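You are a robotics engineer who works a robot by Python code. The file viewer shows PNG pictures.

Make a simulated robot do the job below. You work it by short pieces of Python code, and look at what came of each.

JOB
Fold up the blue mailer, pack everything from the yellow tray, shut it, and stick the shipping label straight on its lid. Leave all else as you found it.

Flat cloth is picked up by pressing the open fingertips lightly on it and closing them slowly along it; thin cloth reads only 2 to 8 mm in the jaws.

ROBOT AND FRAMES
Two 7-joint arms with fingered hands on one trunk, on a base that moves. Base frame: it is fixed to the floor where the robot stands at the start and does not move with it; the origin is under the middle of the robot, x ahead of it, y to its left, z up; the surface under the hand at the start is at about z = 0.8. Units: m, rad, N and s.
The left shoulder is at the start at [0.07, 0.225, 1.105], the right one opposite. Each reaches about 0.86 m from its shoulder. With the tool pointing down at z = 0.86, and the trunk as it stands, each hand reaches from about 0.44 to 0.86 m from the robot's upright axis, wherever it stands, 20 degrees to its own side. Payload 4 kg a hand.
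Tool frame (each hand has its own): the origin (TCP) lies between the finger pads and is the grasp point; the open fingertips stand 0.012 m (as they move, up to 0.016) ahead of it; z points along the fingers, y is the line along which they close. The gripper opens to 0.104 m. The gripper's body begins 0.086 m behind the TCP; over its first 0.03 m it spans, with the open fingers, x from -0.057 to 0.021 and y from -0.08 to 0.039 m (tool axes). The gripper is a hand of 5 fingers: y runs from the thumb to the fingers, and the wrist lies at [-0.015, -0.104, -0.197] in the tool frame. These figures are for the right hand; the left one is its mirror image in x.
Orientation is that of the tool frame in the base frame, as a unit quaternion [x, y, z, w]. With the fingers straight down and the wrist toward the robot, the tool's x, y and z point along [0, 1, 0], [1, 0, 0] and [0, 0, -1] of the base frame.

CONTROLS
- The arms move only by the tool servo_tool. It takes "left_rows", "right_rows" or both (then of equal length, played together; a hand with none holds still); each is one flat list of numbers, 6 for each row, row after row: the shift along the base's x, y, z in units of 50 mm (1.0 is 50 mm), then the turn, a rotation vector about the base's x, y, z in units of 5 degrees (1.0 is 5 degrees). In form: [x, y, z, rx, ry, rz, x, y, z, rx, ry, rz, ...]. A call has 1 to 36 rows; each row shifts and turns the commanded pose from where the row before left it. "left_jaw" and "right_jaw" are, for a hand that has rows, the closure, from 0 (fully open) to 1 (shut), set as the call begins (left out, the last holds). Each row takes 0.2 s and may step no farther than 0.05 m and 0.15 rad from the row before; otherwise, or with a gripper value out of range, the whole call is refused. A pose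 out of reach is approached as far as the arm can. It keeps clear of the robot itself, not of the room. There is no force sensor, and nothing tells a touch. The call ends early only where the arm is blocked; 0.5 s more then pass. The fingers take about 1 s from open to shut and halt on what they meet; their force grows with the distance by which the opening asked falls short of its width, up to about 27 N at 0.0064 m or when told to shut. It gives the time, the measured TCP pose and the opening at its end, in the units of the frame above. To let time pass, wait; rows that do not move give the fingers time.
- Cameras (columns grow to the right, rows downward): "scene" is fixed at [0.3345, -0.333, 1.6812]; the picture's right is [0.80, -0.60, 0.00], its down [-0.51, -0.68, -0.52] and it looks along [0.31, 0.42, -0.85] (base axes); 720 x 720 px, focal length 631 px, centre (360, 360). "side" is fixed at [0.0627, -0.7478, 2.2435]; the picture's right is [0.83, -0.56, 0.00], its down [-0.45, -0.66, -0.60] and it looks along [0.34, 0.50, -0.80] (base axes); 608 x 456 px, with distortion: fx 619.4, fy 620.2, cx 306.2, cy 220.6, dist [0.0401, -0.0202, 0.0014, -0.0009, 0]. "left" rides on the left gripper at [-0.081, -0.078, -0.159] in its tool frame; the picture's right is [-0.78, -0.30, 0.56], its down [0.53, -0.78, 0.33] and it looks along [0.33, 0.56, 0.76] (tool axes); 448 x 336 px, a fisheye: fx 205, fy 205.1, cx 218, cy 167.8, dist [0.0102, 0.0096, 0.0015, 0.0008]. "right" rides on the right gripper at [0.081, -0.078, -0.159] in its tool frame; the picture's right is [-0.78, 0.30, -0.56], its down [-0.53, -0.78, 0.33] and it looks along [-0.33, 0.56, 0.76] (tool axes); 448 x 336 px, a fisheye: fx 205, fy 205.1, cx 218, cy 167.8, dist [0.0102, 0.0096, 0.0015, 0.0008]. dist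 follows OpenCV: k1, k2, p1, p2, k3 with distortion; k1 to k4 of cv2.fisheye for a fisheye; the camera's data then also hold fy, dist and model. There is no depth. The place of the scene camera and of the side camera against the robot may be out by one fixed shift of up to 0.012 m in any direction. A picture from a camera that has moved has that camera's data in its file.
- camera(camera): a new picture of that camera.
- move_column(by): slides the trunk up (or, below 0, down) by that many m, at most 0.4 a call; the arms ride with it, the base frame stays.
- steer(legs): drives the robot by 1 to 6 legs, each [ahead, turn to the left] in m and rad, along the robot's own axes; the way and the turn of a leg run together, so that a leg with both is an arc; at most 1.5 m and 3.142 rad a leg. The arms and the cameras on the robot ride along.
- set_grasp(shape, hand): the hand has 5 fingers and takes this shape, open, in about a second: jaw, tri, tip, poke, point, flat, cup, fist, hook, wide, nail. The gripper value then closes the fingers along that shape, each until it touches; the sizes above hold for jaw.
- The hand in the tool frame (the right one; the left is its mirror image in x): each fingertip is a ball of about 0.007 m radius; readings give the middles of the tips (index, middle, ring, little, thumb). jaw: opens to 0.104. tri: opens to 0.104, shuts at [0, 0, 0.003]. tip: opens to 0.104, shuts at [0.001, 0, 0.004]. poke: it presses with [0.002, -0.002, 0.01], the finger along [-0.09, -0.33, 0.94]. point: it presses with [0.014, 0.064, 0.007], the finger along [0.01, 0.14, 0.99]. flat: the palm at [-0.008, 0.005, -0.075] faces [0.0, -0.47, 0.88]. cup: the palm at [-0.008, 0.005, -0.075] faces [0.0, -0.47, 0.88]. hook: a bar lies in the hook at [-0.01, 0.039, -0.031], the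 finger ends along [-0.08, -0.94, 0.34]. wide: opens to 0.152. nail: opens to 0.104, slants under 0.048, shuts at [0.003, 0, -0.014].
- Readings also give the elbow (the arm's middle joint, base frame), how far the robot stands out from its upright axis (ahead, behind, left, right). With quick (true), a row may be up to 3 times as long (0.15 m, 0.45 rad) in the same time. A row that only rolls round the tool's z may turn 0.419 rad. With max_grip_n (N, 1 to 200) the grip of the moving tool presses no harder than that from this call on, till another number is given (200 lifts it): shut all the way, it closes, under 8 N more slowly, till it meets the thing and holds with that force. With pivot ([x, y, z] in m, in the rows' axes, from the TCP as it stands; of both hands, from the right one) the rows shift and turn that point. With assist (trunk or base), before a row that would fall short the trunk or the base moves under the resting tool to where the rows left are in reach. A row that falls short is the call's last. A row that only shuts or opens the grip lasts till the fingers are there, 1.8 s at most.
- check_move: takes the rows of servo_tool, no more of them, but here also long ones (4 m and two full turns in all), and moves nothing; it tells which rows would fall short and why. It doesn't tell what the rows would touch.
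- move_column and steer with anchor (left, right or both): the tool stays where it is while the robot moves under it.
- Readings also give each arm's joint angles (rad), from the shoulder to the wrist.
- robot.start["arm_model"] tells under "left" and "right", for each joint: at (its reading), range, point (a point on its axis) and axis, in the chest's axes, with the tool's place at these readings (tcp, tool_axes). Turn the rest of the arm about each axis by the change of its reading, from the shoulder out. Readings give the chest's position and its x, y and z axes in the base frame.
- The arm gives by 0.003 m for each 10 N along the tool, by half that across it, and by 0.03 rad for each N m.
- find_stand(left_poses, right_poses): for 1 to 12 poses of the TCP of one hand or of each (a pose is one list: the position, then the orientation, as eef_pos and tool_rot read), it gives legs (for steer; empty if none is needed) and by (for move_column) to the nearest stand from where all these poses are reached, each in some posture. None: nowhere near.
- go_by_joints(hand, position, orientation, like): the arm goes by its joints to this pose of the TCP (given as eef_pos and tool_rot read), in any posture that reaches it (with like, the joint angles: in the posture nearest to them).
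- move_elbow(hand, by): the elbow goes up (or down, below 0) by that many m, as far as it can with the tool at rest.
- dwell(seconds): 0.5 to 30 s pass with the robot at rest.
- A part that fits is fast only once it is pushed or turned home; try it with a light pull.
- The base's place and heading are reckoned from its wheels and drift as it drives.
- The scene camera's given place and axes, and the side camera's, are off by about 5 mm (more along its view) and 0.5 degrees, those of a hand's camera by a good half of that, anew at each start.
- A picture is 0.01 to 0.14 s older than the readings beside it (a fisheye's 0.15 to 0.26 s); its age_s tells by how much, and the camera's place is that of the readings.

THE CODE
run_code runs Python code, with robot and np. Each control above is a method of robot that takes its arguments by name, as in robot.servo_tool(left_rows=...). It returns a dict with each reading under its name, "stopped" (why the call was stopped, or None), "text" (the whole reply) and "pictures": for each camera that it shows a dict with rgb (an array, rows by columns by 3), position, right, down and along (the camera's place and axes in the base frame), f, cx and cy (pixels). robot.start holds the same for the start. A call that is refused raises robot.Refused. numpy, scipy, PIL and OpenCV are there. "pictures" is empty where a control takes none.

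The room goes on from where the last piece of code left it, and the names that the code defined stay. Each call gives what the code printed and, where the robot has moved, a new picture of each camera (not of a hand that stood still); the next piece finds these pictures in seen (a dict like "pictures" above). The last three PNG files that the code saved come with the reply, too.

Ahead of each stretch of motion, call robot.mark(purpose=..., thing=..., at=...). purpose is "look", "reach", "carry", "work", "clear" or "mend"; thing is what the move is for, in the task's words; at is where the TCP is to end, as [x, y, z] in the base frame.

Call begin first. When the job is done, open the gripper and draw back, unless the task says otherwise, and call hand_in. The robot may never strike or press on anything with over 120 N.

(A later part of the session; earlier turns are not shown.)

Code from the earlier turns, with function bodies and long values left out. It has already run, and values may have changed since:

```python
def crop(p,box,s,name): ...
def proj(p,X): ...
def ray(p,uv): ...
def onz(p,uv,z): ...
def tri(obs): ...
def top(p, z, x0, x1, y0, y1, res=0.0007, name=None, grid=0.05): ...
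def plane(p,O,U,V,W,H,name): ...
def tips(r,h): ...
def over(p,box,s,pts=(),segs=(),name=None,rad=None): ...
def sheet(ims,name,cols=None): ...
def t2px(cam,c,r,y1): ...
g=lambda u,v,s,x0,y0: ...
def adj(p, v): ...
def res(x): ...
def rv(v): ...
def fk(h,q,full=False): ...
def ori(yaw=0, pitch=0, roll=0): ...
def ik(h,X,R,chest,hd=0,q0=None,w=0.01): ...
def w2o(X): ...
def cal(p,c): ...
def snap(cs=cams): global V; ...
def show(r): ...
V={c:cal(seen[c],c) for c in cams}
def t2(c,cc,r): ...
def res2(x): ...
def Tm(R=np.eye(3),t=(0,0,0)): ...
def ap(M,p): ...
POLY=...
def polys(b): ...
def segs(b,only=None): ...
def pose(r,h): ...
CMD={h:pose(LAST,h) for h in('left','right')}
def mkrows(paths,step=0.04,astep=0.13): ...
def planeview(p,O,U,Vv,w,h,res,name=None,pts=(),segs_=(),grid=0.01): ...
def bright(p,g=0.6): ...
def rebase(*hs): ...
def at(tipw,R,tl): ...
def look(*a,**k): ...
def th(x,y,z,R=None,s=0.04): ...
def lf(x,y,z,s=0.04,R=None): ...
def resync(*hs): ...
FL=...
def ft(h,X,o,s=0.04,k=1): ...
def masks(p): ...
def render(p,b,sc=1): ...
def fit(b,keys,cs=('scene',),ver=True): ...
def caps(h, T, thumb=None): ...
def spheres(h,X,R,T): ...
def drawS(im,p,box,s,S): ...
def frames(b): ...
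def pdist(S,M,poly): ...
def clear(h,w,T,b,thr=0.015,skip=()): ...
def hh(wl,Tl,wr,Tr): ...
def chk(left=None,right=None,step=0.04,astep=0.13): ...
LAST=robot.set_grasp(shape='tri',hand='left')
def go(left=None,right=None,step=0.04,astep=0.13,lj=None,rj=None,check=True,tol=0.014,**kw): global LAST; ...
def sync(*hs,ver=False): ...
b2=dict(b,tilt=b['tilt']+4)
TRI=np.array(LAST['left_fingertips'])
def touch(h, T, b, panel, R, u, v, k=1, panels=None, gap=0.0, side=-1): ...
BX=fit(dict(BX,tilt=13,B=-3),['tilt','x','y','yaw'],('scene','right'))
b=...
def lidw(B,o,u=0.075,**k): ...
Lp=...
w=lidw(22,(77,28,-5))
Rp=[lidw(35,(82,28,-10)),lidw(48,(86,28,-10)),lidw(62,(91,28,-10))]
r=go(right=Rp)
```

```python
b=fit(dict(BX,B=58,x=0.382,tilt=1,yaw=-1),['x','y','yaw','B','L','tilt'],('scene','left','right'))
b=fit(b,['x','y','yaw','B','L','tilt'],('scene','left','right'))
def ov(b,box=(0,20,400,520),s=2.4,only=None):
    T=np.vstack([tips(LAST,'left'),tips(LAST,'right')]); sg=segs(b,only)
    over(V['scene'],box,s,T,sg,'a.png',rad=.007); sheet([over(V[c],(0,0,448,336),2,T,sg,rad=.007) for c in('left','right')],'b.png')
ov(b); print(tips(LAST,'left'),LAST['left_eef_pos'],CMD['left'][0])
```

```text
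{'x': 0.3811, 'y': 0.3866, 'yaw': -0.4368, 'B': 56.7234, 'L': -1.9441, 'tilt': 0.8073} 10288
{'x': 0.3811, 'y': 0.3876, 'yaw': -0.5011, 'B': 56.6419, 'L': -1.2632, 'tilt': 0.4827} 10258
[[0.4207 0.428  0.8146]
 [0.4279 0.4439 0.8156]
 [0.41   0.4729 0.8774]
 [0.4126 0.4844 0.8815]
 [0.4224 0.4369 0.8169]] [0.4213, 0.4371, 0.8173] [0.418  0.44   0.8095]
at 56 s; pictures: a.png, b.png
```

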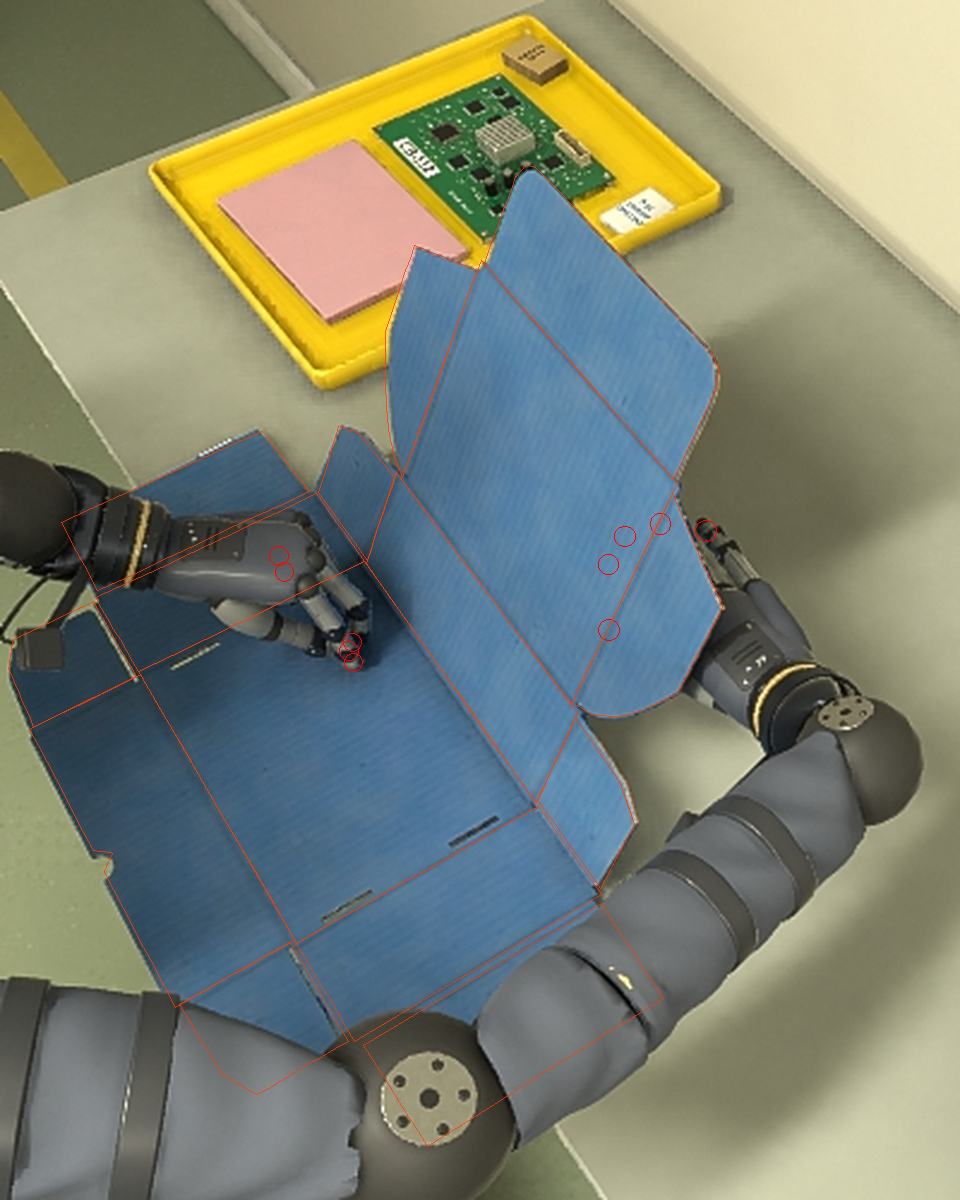

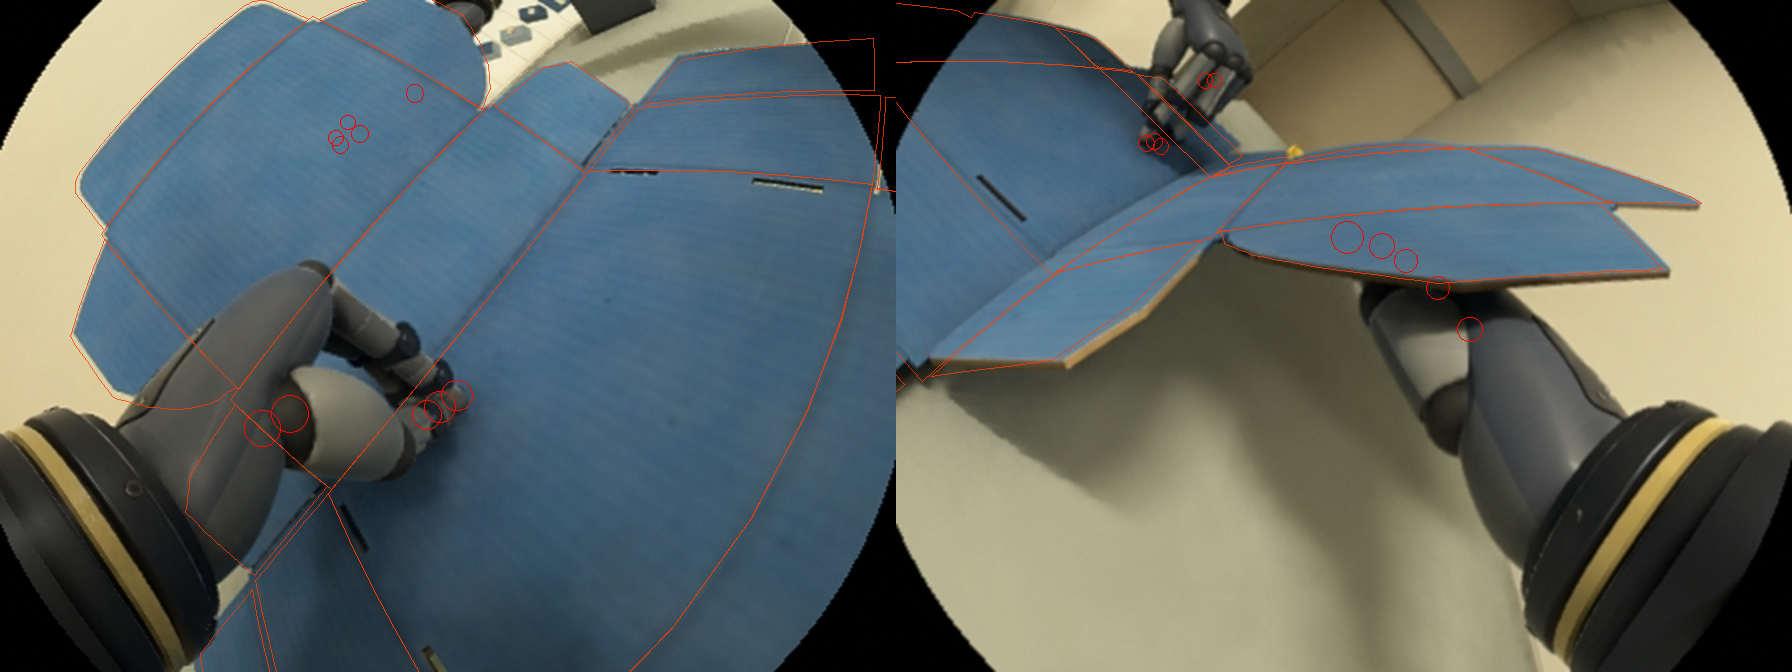

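```python
BX=dict(b,tilt=0,L=0)
for X,o in[((0.421,0.438,0.817),(-30,20)),((0.421,0.438,0.821),(-30,32)),((0.40,0.438,0.817),(-30,20)),((0.40,0.438,0.82),(-30,28)),((0.39,0.438,0.815),(-30,15))]:
    print(X,o,[clear('left',(X,ori(*o)),TRI,dict(BX,B=B),0.01,skip=['floor']) for B in(100,110,120)])
crop(bright(V['right']),(100,0,200,100),9,'a.png')
crop(bright(V['scene']),(60,220,180,320),9,'b.png')
```

```text
(0.421, 0.438, 0.817) (-30, 20) ['B:palm 6i | L:palm 1i | table:th 7', 'B:f1 -5i | L:palm -12o | table:th 7', 'B:f2 -8i | L:palm -14o | WL:palm 3i | table:th 7']
(0.421, 0.438, 0.821) (-30, 32) ['', 'B:f1 0i | L:palm -4i', 'B:f1 -8o | L:palm -13o | WL:palm 2i']
(0.4, 0.438, 0.817) (-30, 20) ['table:th 7', 'L:palm 3i | table:th 7', 'B:f1 1i | L:palm -14o | table:th 7']
(0.4, 0.438, 0.82) (-30, 28) ['table:th 10', 'table:th 10', 'B:f1 5i | L:palm -8i | table:th 10']
(0.39, 0.438, 0.815) (-30, 15) ['table:th 5', 'L:palm 8i | table:th 5', 'B:f2 8i | L:palm -11i | table:th 5']
at 56 s; pictures: a.png, b.png
```

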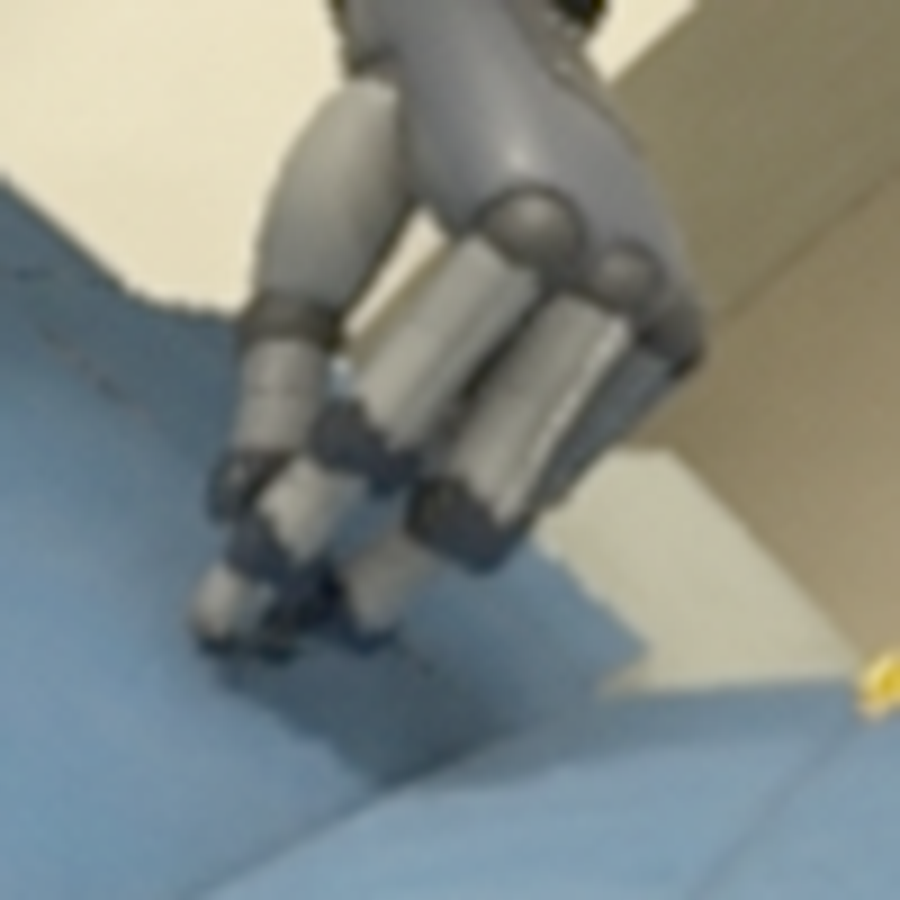

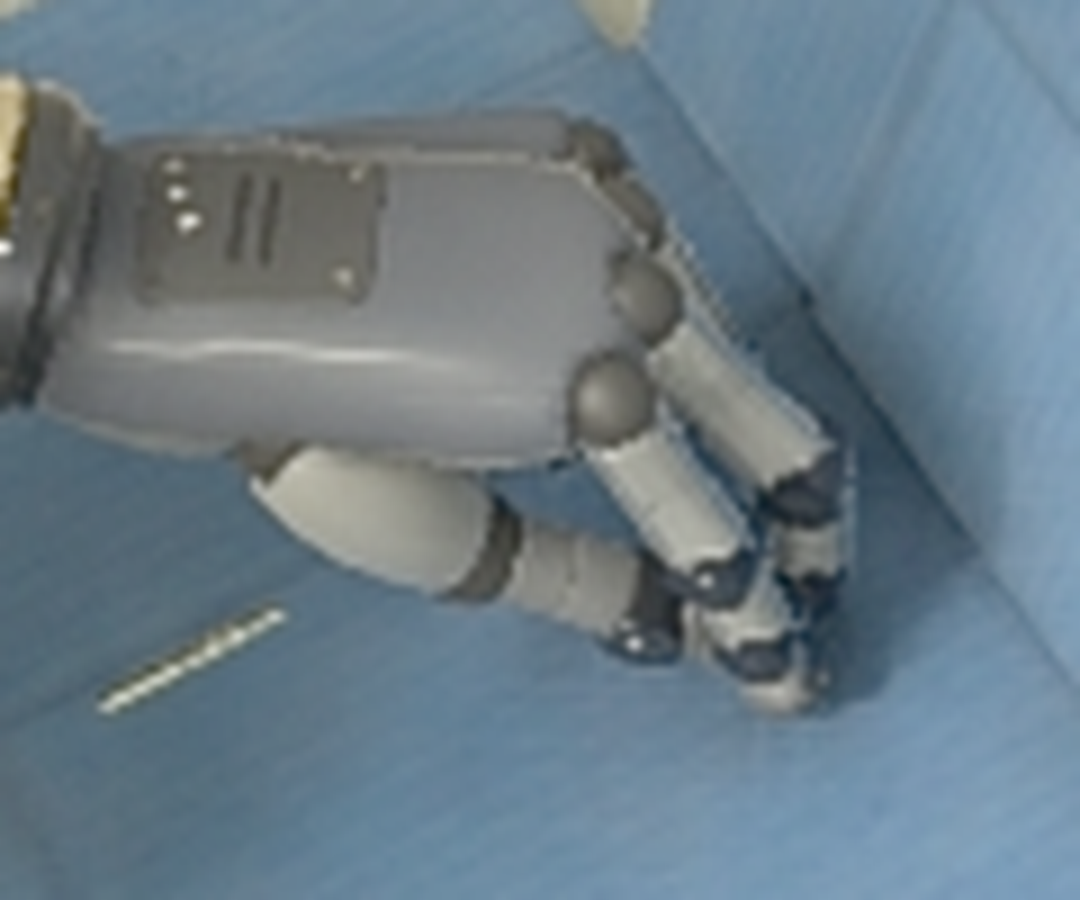

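```python
Lp=[((0.405,0.44,0.8115),ori(-30,24)),((0.397,0.44,0.8115),ori(-30,28))]
Rp=[lidw(68,(93,28,-10)),lidw(80,(96,28,-10)),lidw(95,(99,28,-10)),lidw(110,(100,28,-10))]
robot.mark(purpose='work',thing='blue mailer: fold the back wall up',at=list(Rp[-1][0]))
r=go(left=Lp,right=Rp); print(r['right_fingertips'])
look(None); b=fit(dict(BX,B=108),['x','y','yaw','B','L'],('scene','left','right')); ov(b)
```

```text
8 rows: every row is in reach
left t 57.8 pos [0.3976 0.4377 0.8163] err mm [ 0.6 -2.3  4.8] deg [-0.4 -0.5 -0.2] gap 0.0001 q [-0.176, 0.607, -0.621, 2.297, -0.154, -0.709, 0.572] el [0.0465, 0.7811, 0.8985]
right t 57.8 pos [0.4773 0.2494 0.9009] err mm [ 0.2 -0.7 -0.7] deg [ 0.2  0.1 -0.3] gap 0.0959 q [0.976, 0.843, -1.159, 1.559, 2.307, -1.087, -1.592] el [0.2392, -0.0896, 1.0526]
[[0.0106, 0.0955, -0.0241], [-0.0102, 0.1053, -0.0186], [-0.0337, 0.0978, -0.0247], [-0.0537, 0.0749, -0.0356], [0.04, 0.0571, -0.0482]]
{'x': 0.347, 'y': 0.3899, 'yaw': -12.9975, 'B': 86.5891, 'L': 5.4235} 9039
at 58 s; pictures: scene, right, left, side, c.png, a.png, b.png
```

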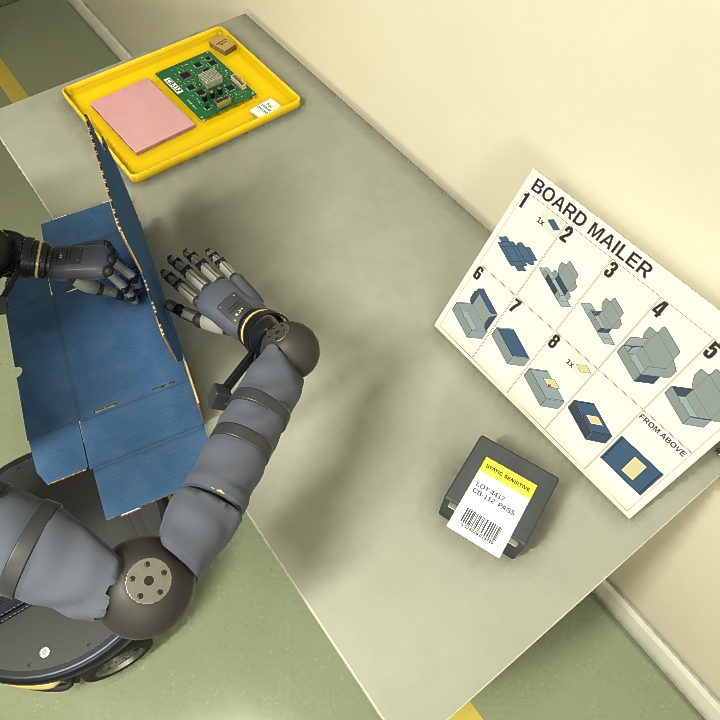

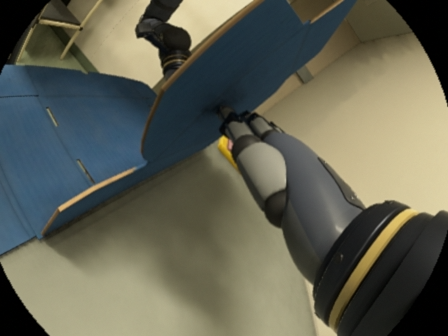

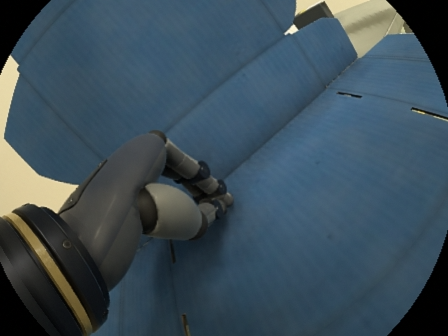

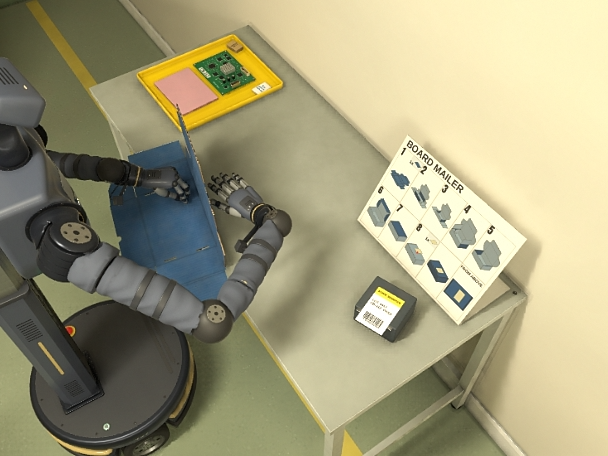

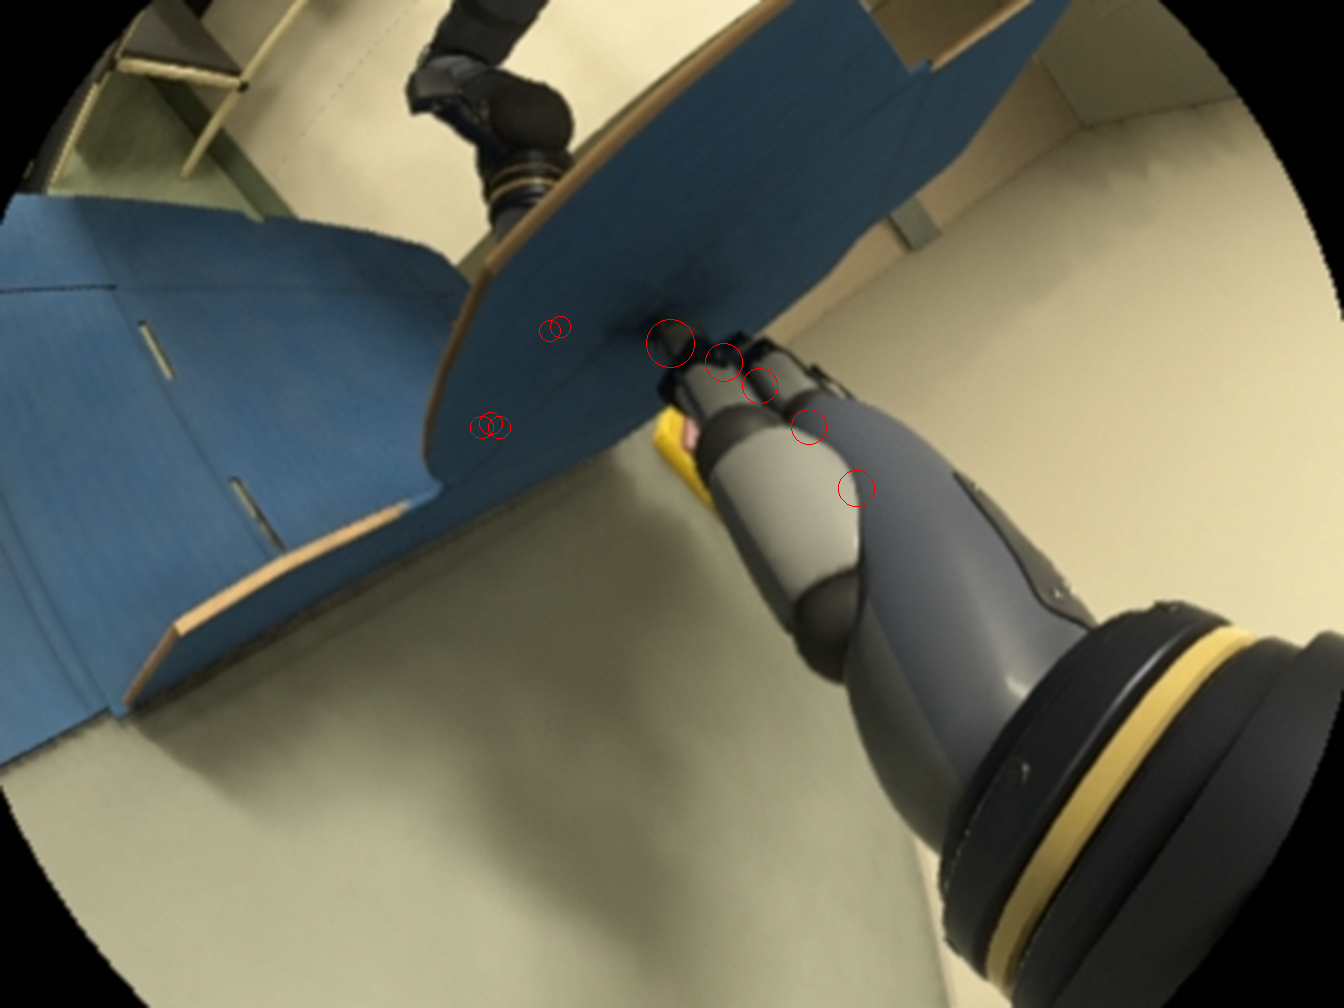

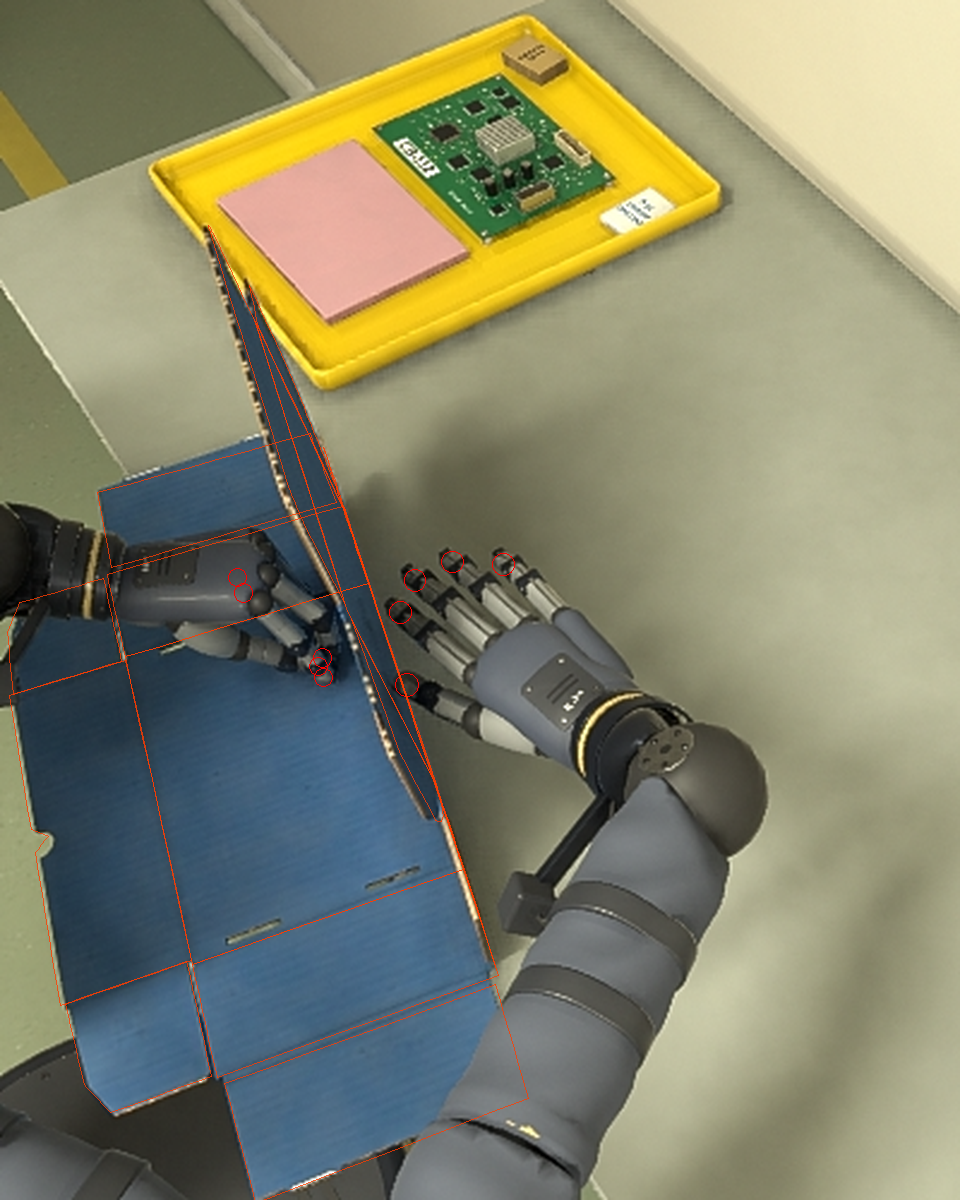

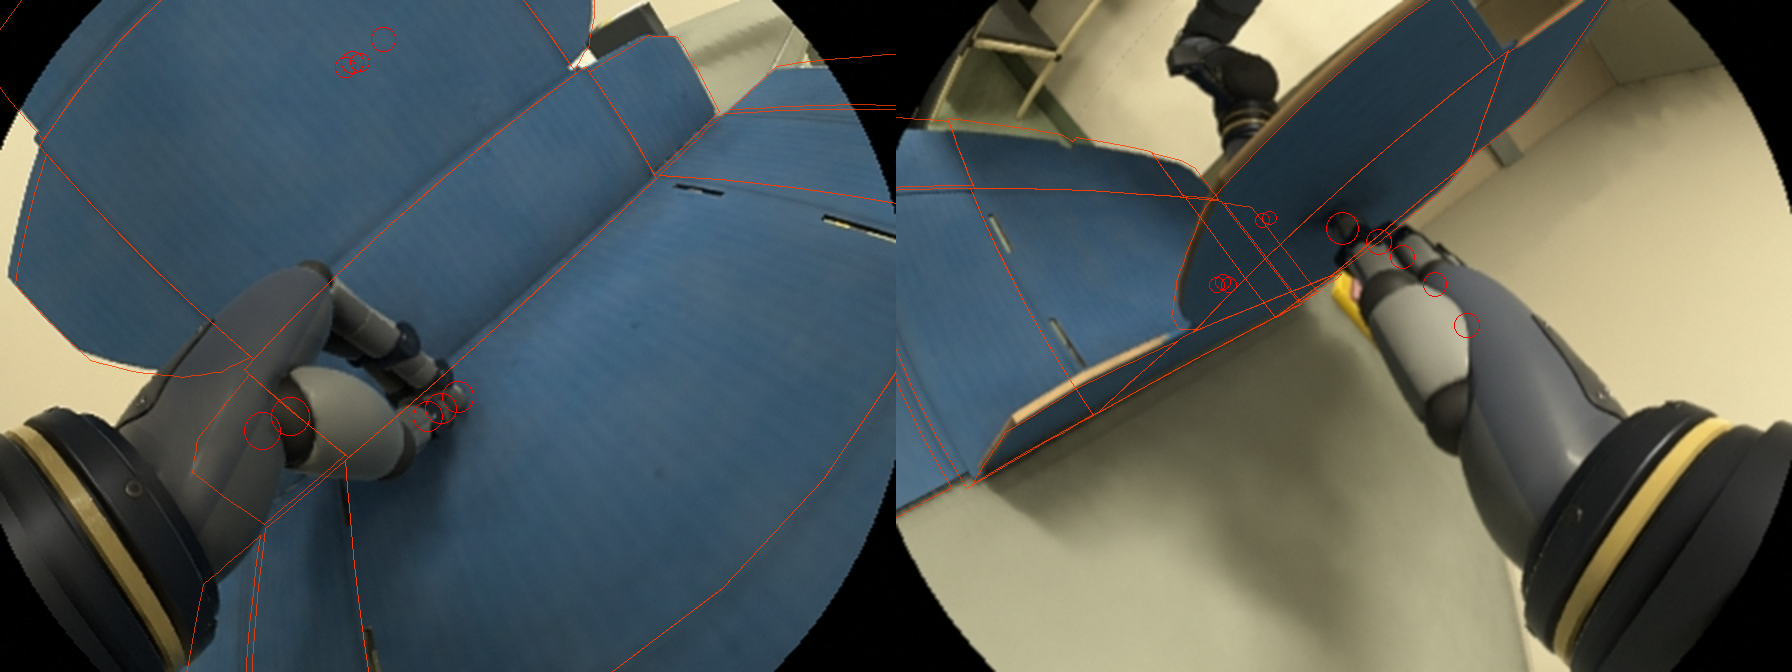

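```python
b=fit(dict(b,tilt=2),['x','y','yaw','B','L','tilt'],('scene','left','right')); BX=dict(b)
Rp=[ft('right',(0.52,0.325,0.96),(98,28,-8),0.015),ft('right',(0.54,0.24,0.945),(90,26,0)),ft('right',(0.51,0.12,0.90),(80,20,0))]
for w in Rp: print(clear('right',w,FL['right'],dict(BX,B=75,L=0),0.03))
robot.mark(purpose='mend',thing='blue mailer: let go of the lid and come round to push the blank back',at=list(Rp[-1][0]))
r=go(right=Rp); print(tips(r,'left'))
look(None); b=fit(dict(BX,B=78,L=0),['x','y','yaw','B','L','tilt'],('scene','left','right')); ov(b)
```

```text
{'x': 0.348, 'y': 0.3926, 'yaw': -13.0025, 'B': 84.2889, 'L': 4.5094, 'tilt': 2.9977} 8012
L:th 22o


11 rows: every row is in reach
right t 60.6 pos [0.4845 0.0297 0.8506] err mm [ 0.9 -2.3  2.4] deg [ 0.3 -0.2 -0.2] gap 0.0959 q [0.899, 1.112, -1.136, 1.279, 2.396, -1.218, -1.653] el [0.1673, -0.1416, 1.0801]
[[0.3993 0.4299 0.8103]
 [0.4063 0.4459 0.8111]
 [0.3817 0.4787 0.8686]
 [0.3839 0.4904 0.8723]
 [0.3999 0.4398 0.8127]]
{'x': 0.3401, 'y': 0.3955, 'yaw': -14.9462, 'B': 20.2229, 'L': 6.5038, 'tilt': -0.1797} 11275
at 61 s; pictures: scene, right, side, c.png, a.png, b.png
```

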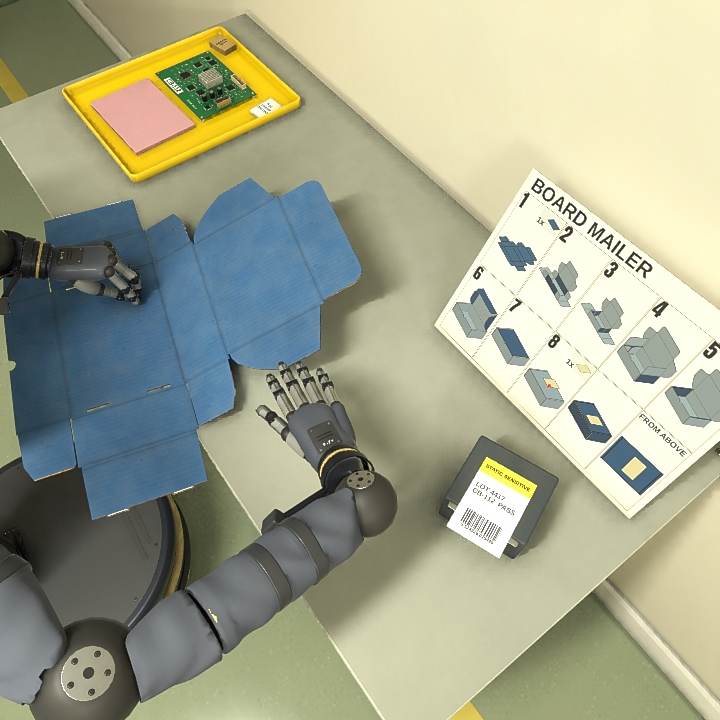

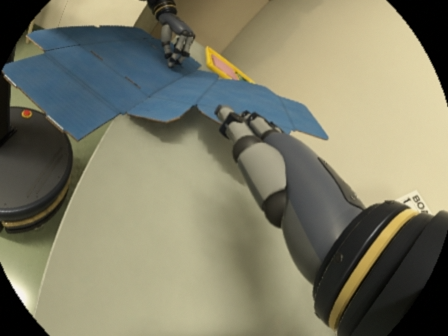

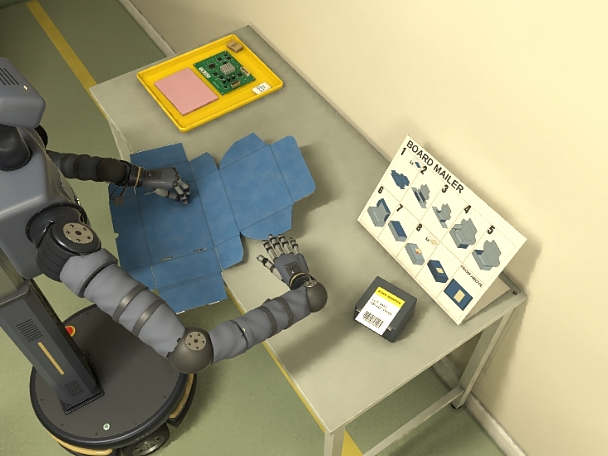

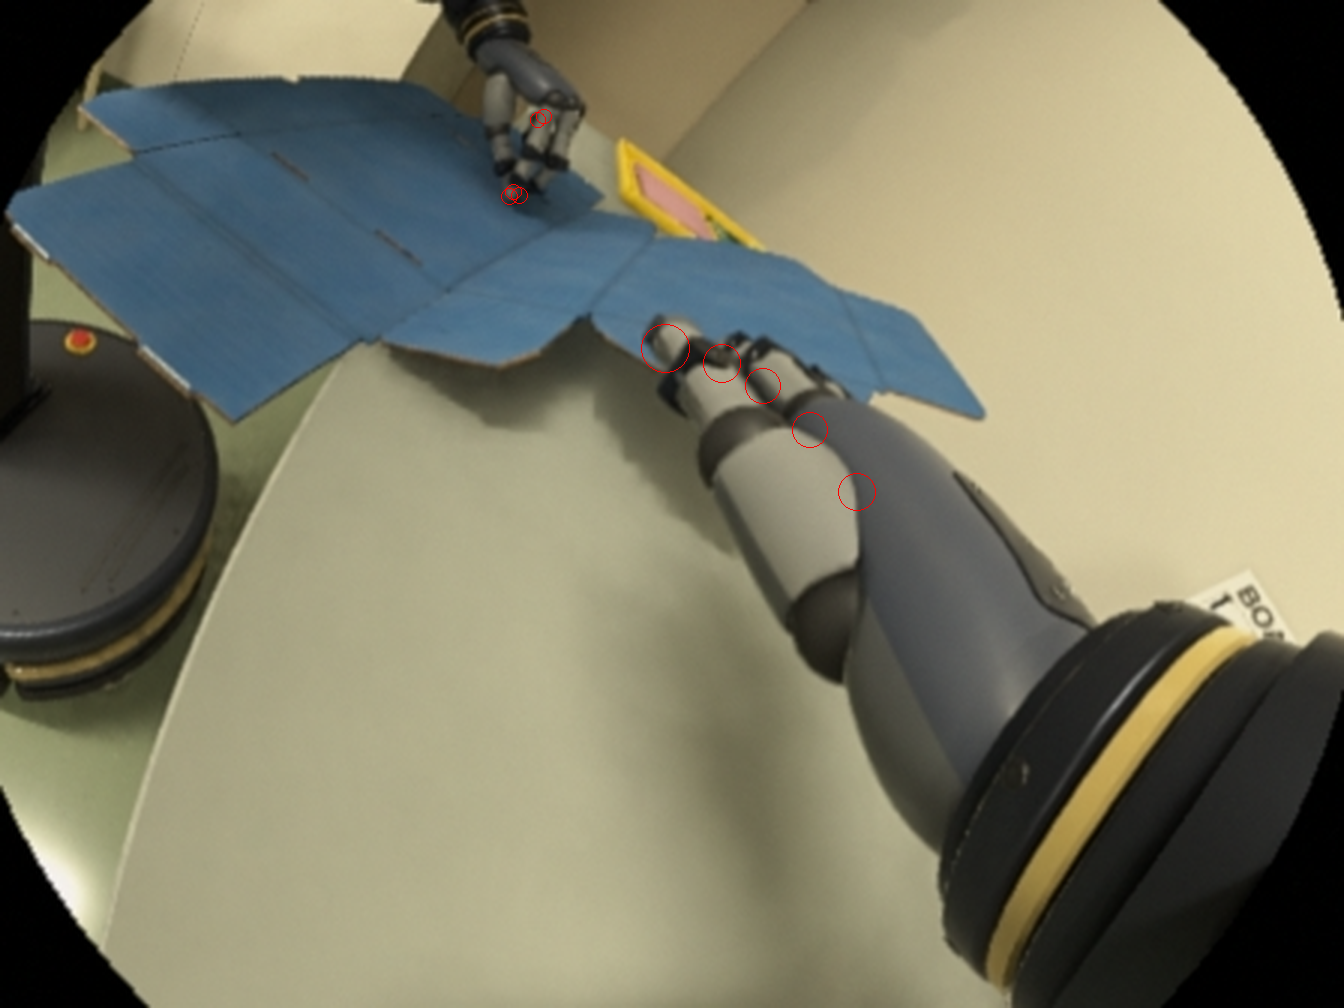

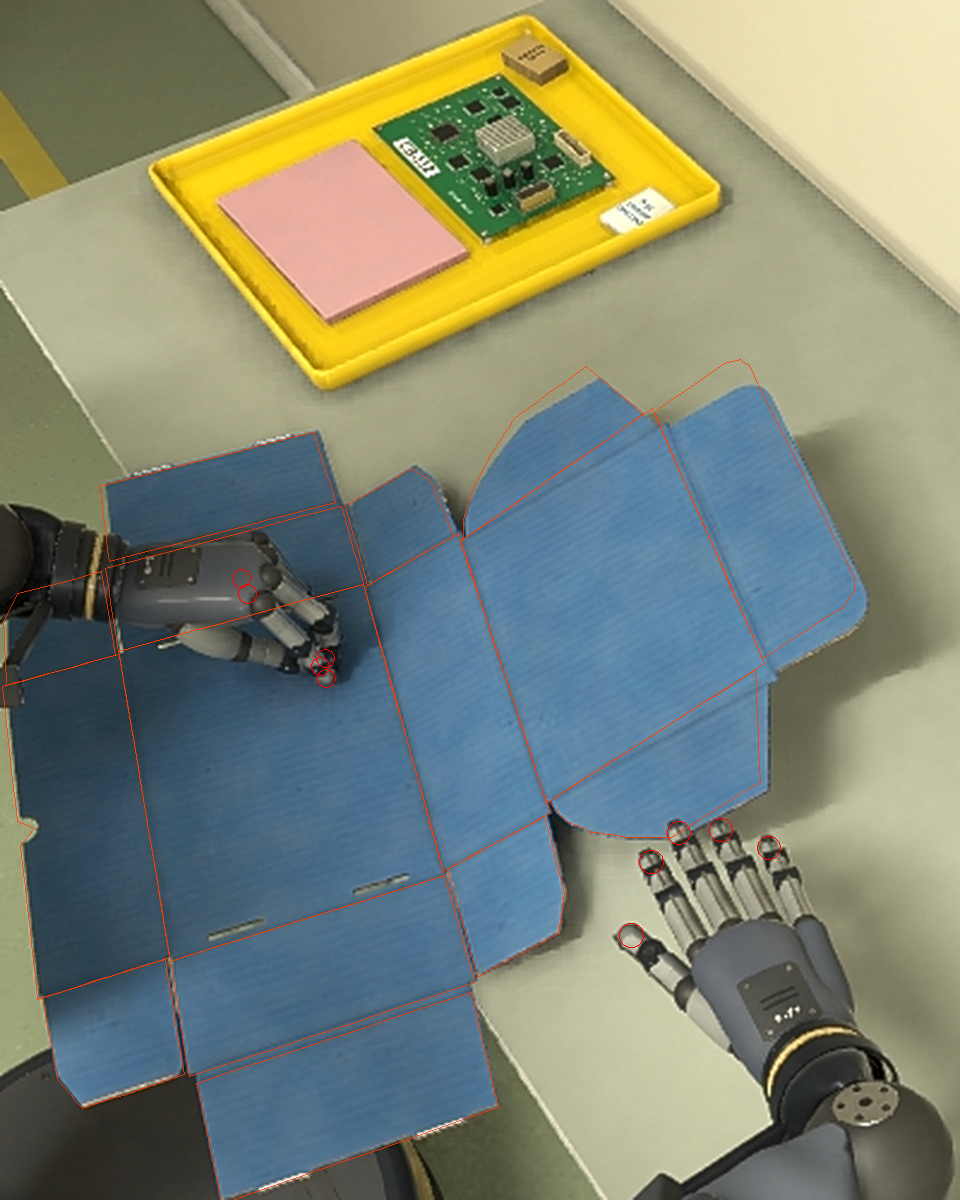

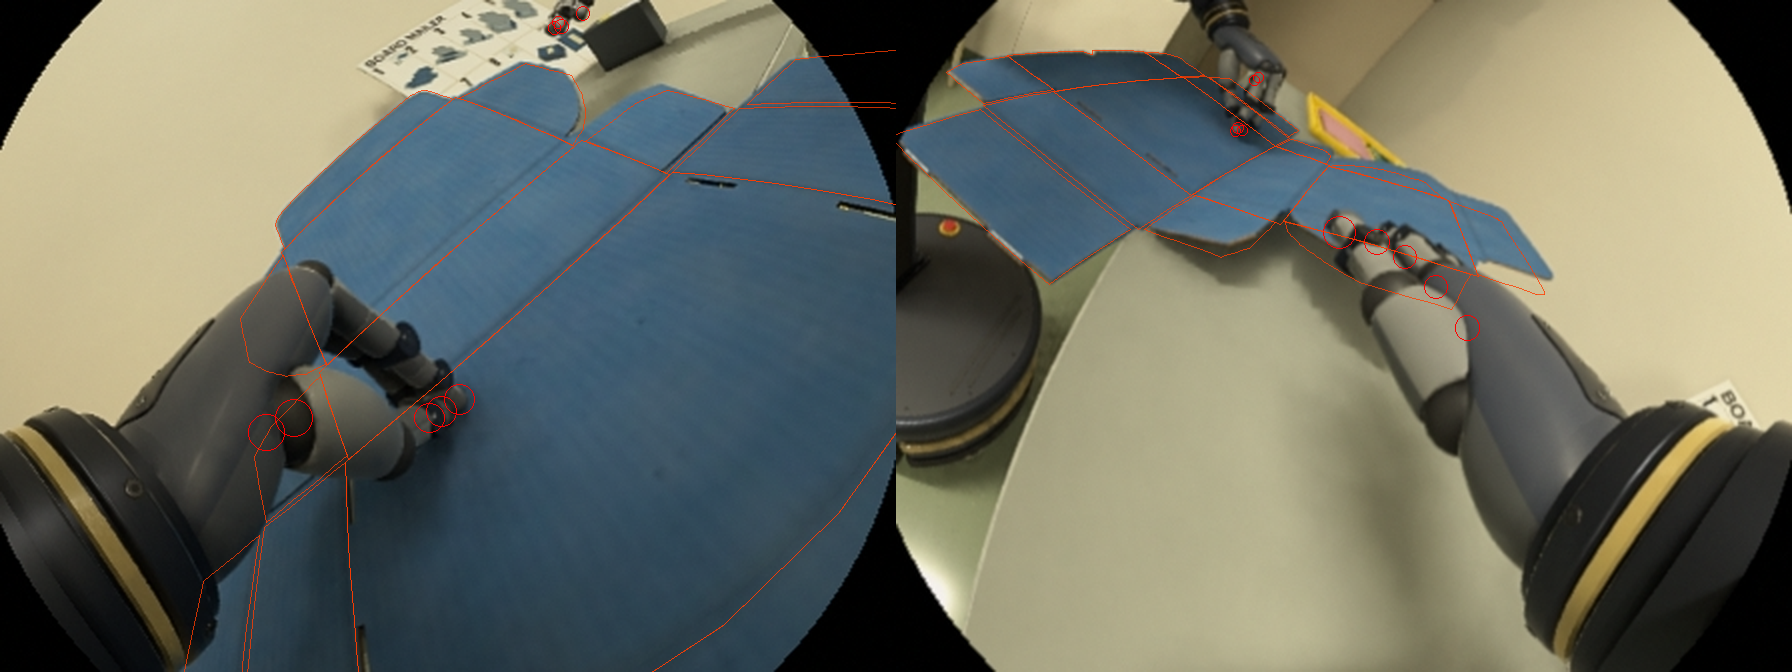

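```python
look(None); b=fit(dict(b,B=24,L=0,tilt=0),['x','y','yaw','B','L'],('scene','left','right')); ov(b)
for c in('scene','left','right'): fit(b,['B','L'],(c,))
```

```text
{'x': 0.3434, 'y': 0.3954, 'yaw': -15.7243, 'B': 24.6397, 'L': -0.6186} 10213
{'B': 23.5782, 'L': -2.987} 3909
{'B': 24.9595, 'L': -0.8359} 2617
{'B': 31.0564, 'L': -3.7217} 1465
at 61 s; pictures: c.png, a.png, b.png
```

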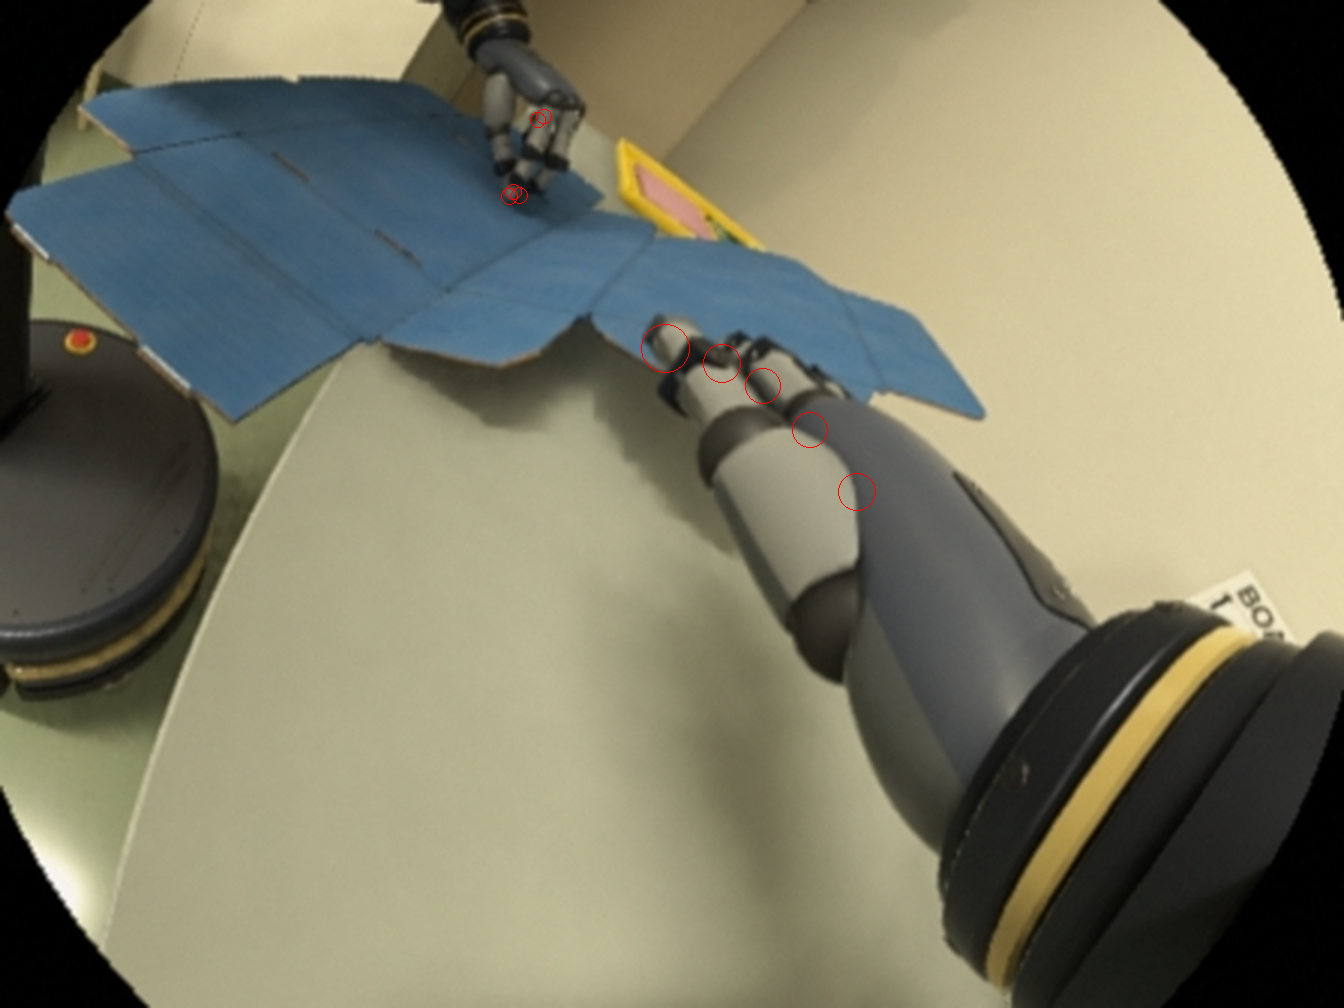

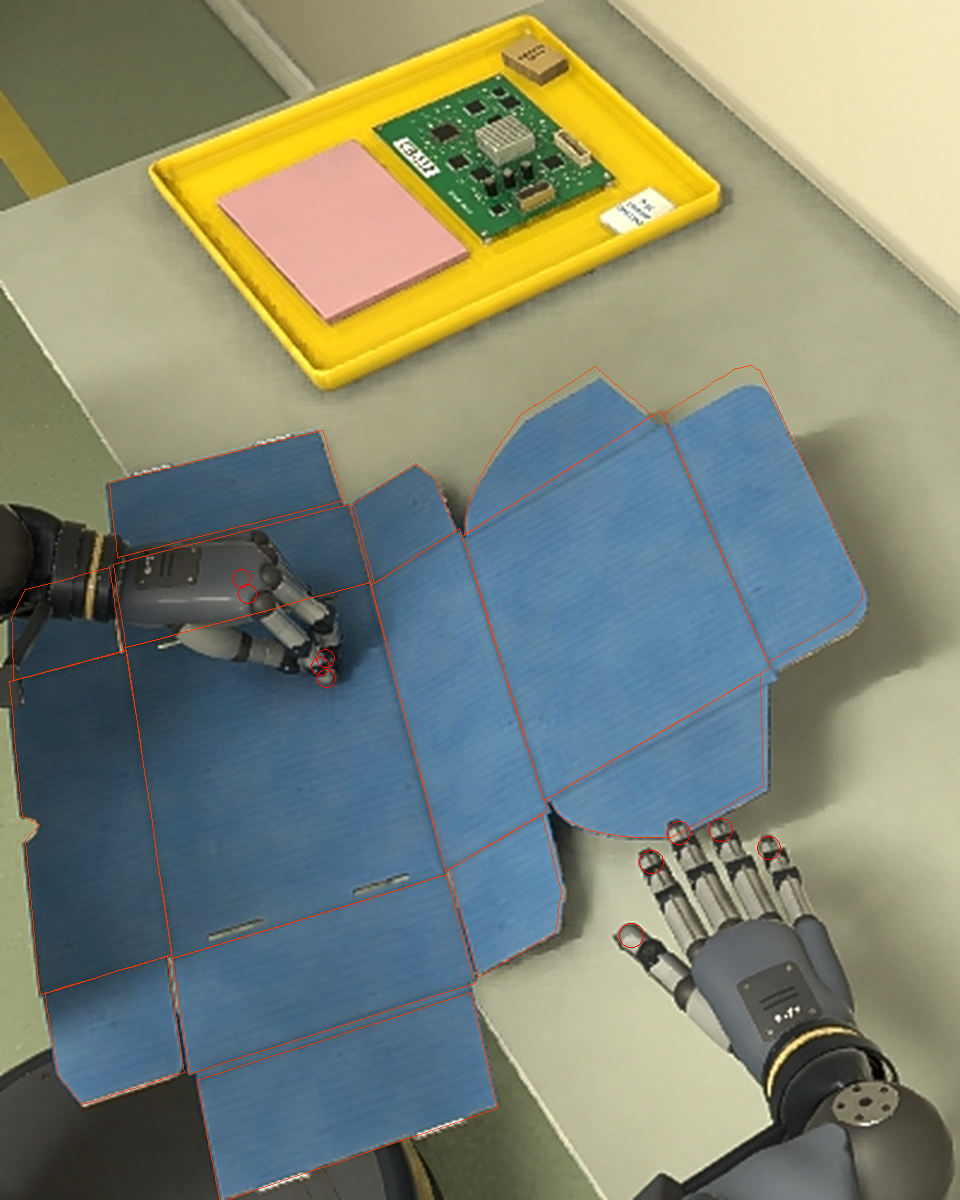

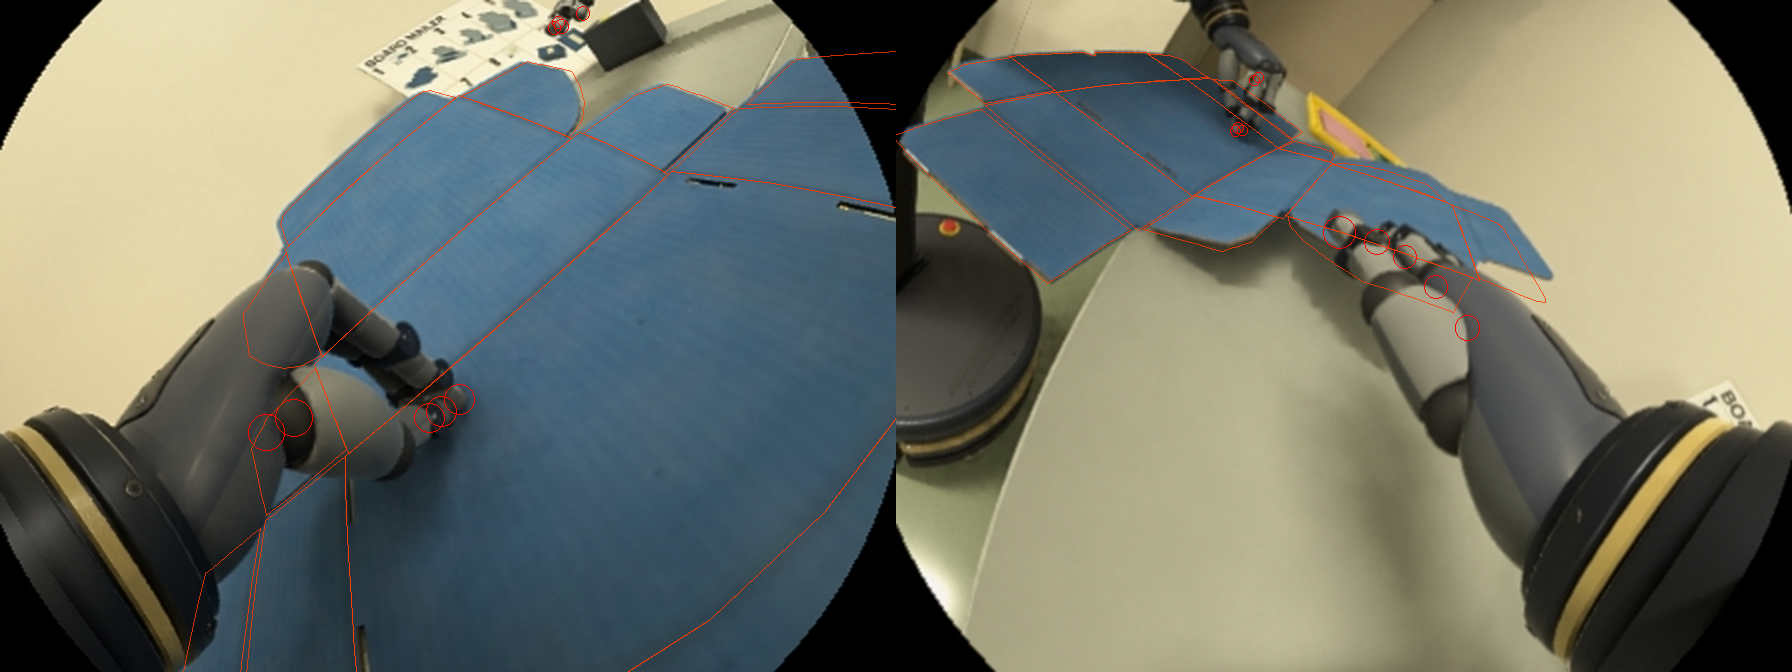

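```python
LAST=robot.dwell(seconds=1.5)
look(None); b=fit(dict(b,B=24,L=0,tilt=0),['x','y','yaw','B','L'],('scene','left','right')); ov(b)
for c in('scene','left','right'): fit(b,['B','L'],(c,))
print(tips(LAST,'left'))
```

```text
{'x': 0.3427, 'y': 0.3984, 'yaw': -15.6446, 'B': 20.7221, 'L': -0.1452} 8825
{'B': 20.7269, 'L': 0.0073} 3939
{'B': 22.1903, 'L': -2.786} 2372
{'B': 25.8831, 'L': -6.3075} 2208
[[0.3992 0.4299 0.8103]
 [0.4062 0.4459 0.8111]
 [0.3816 0.4787 0.8686]
 [0.3838 0.4904 0.8723]
 [0.3998 0.4398 0.8127]]
at 62 s; pictures: scene, side, c.png, a.png, b.png
```

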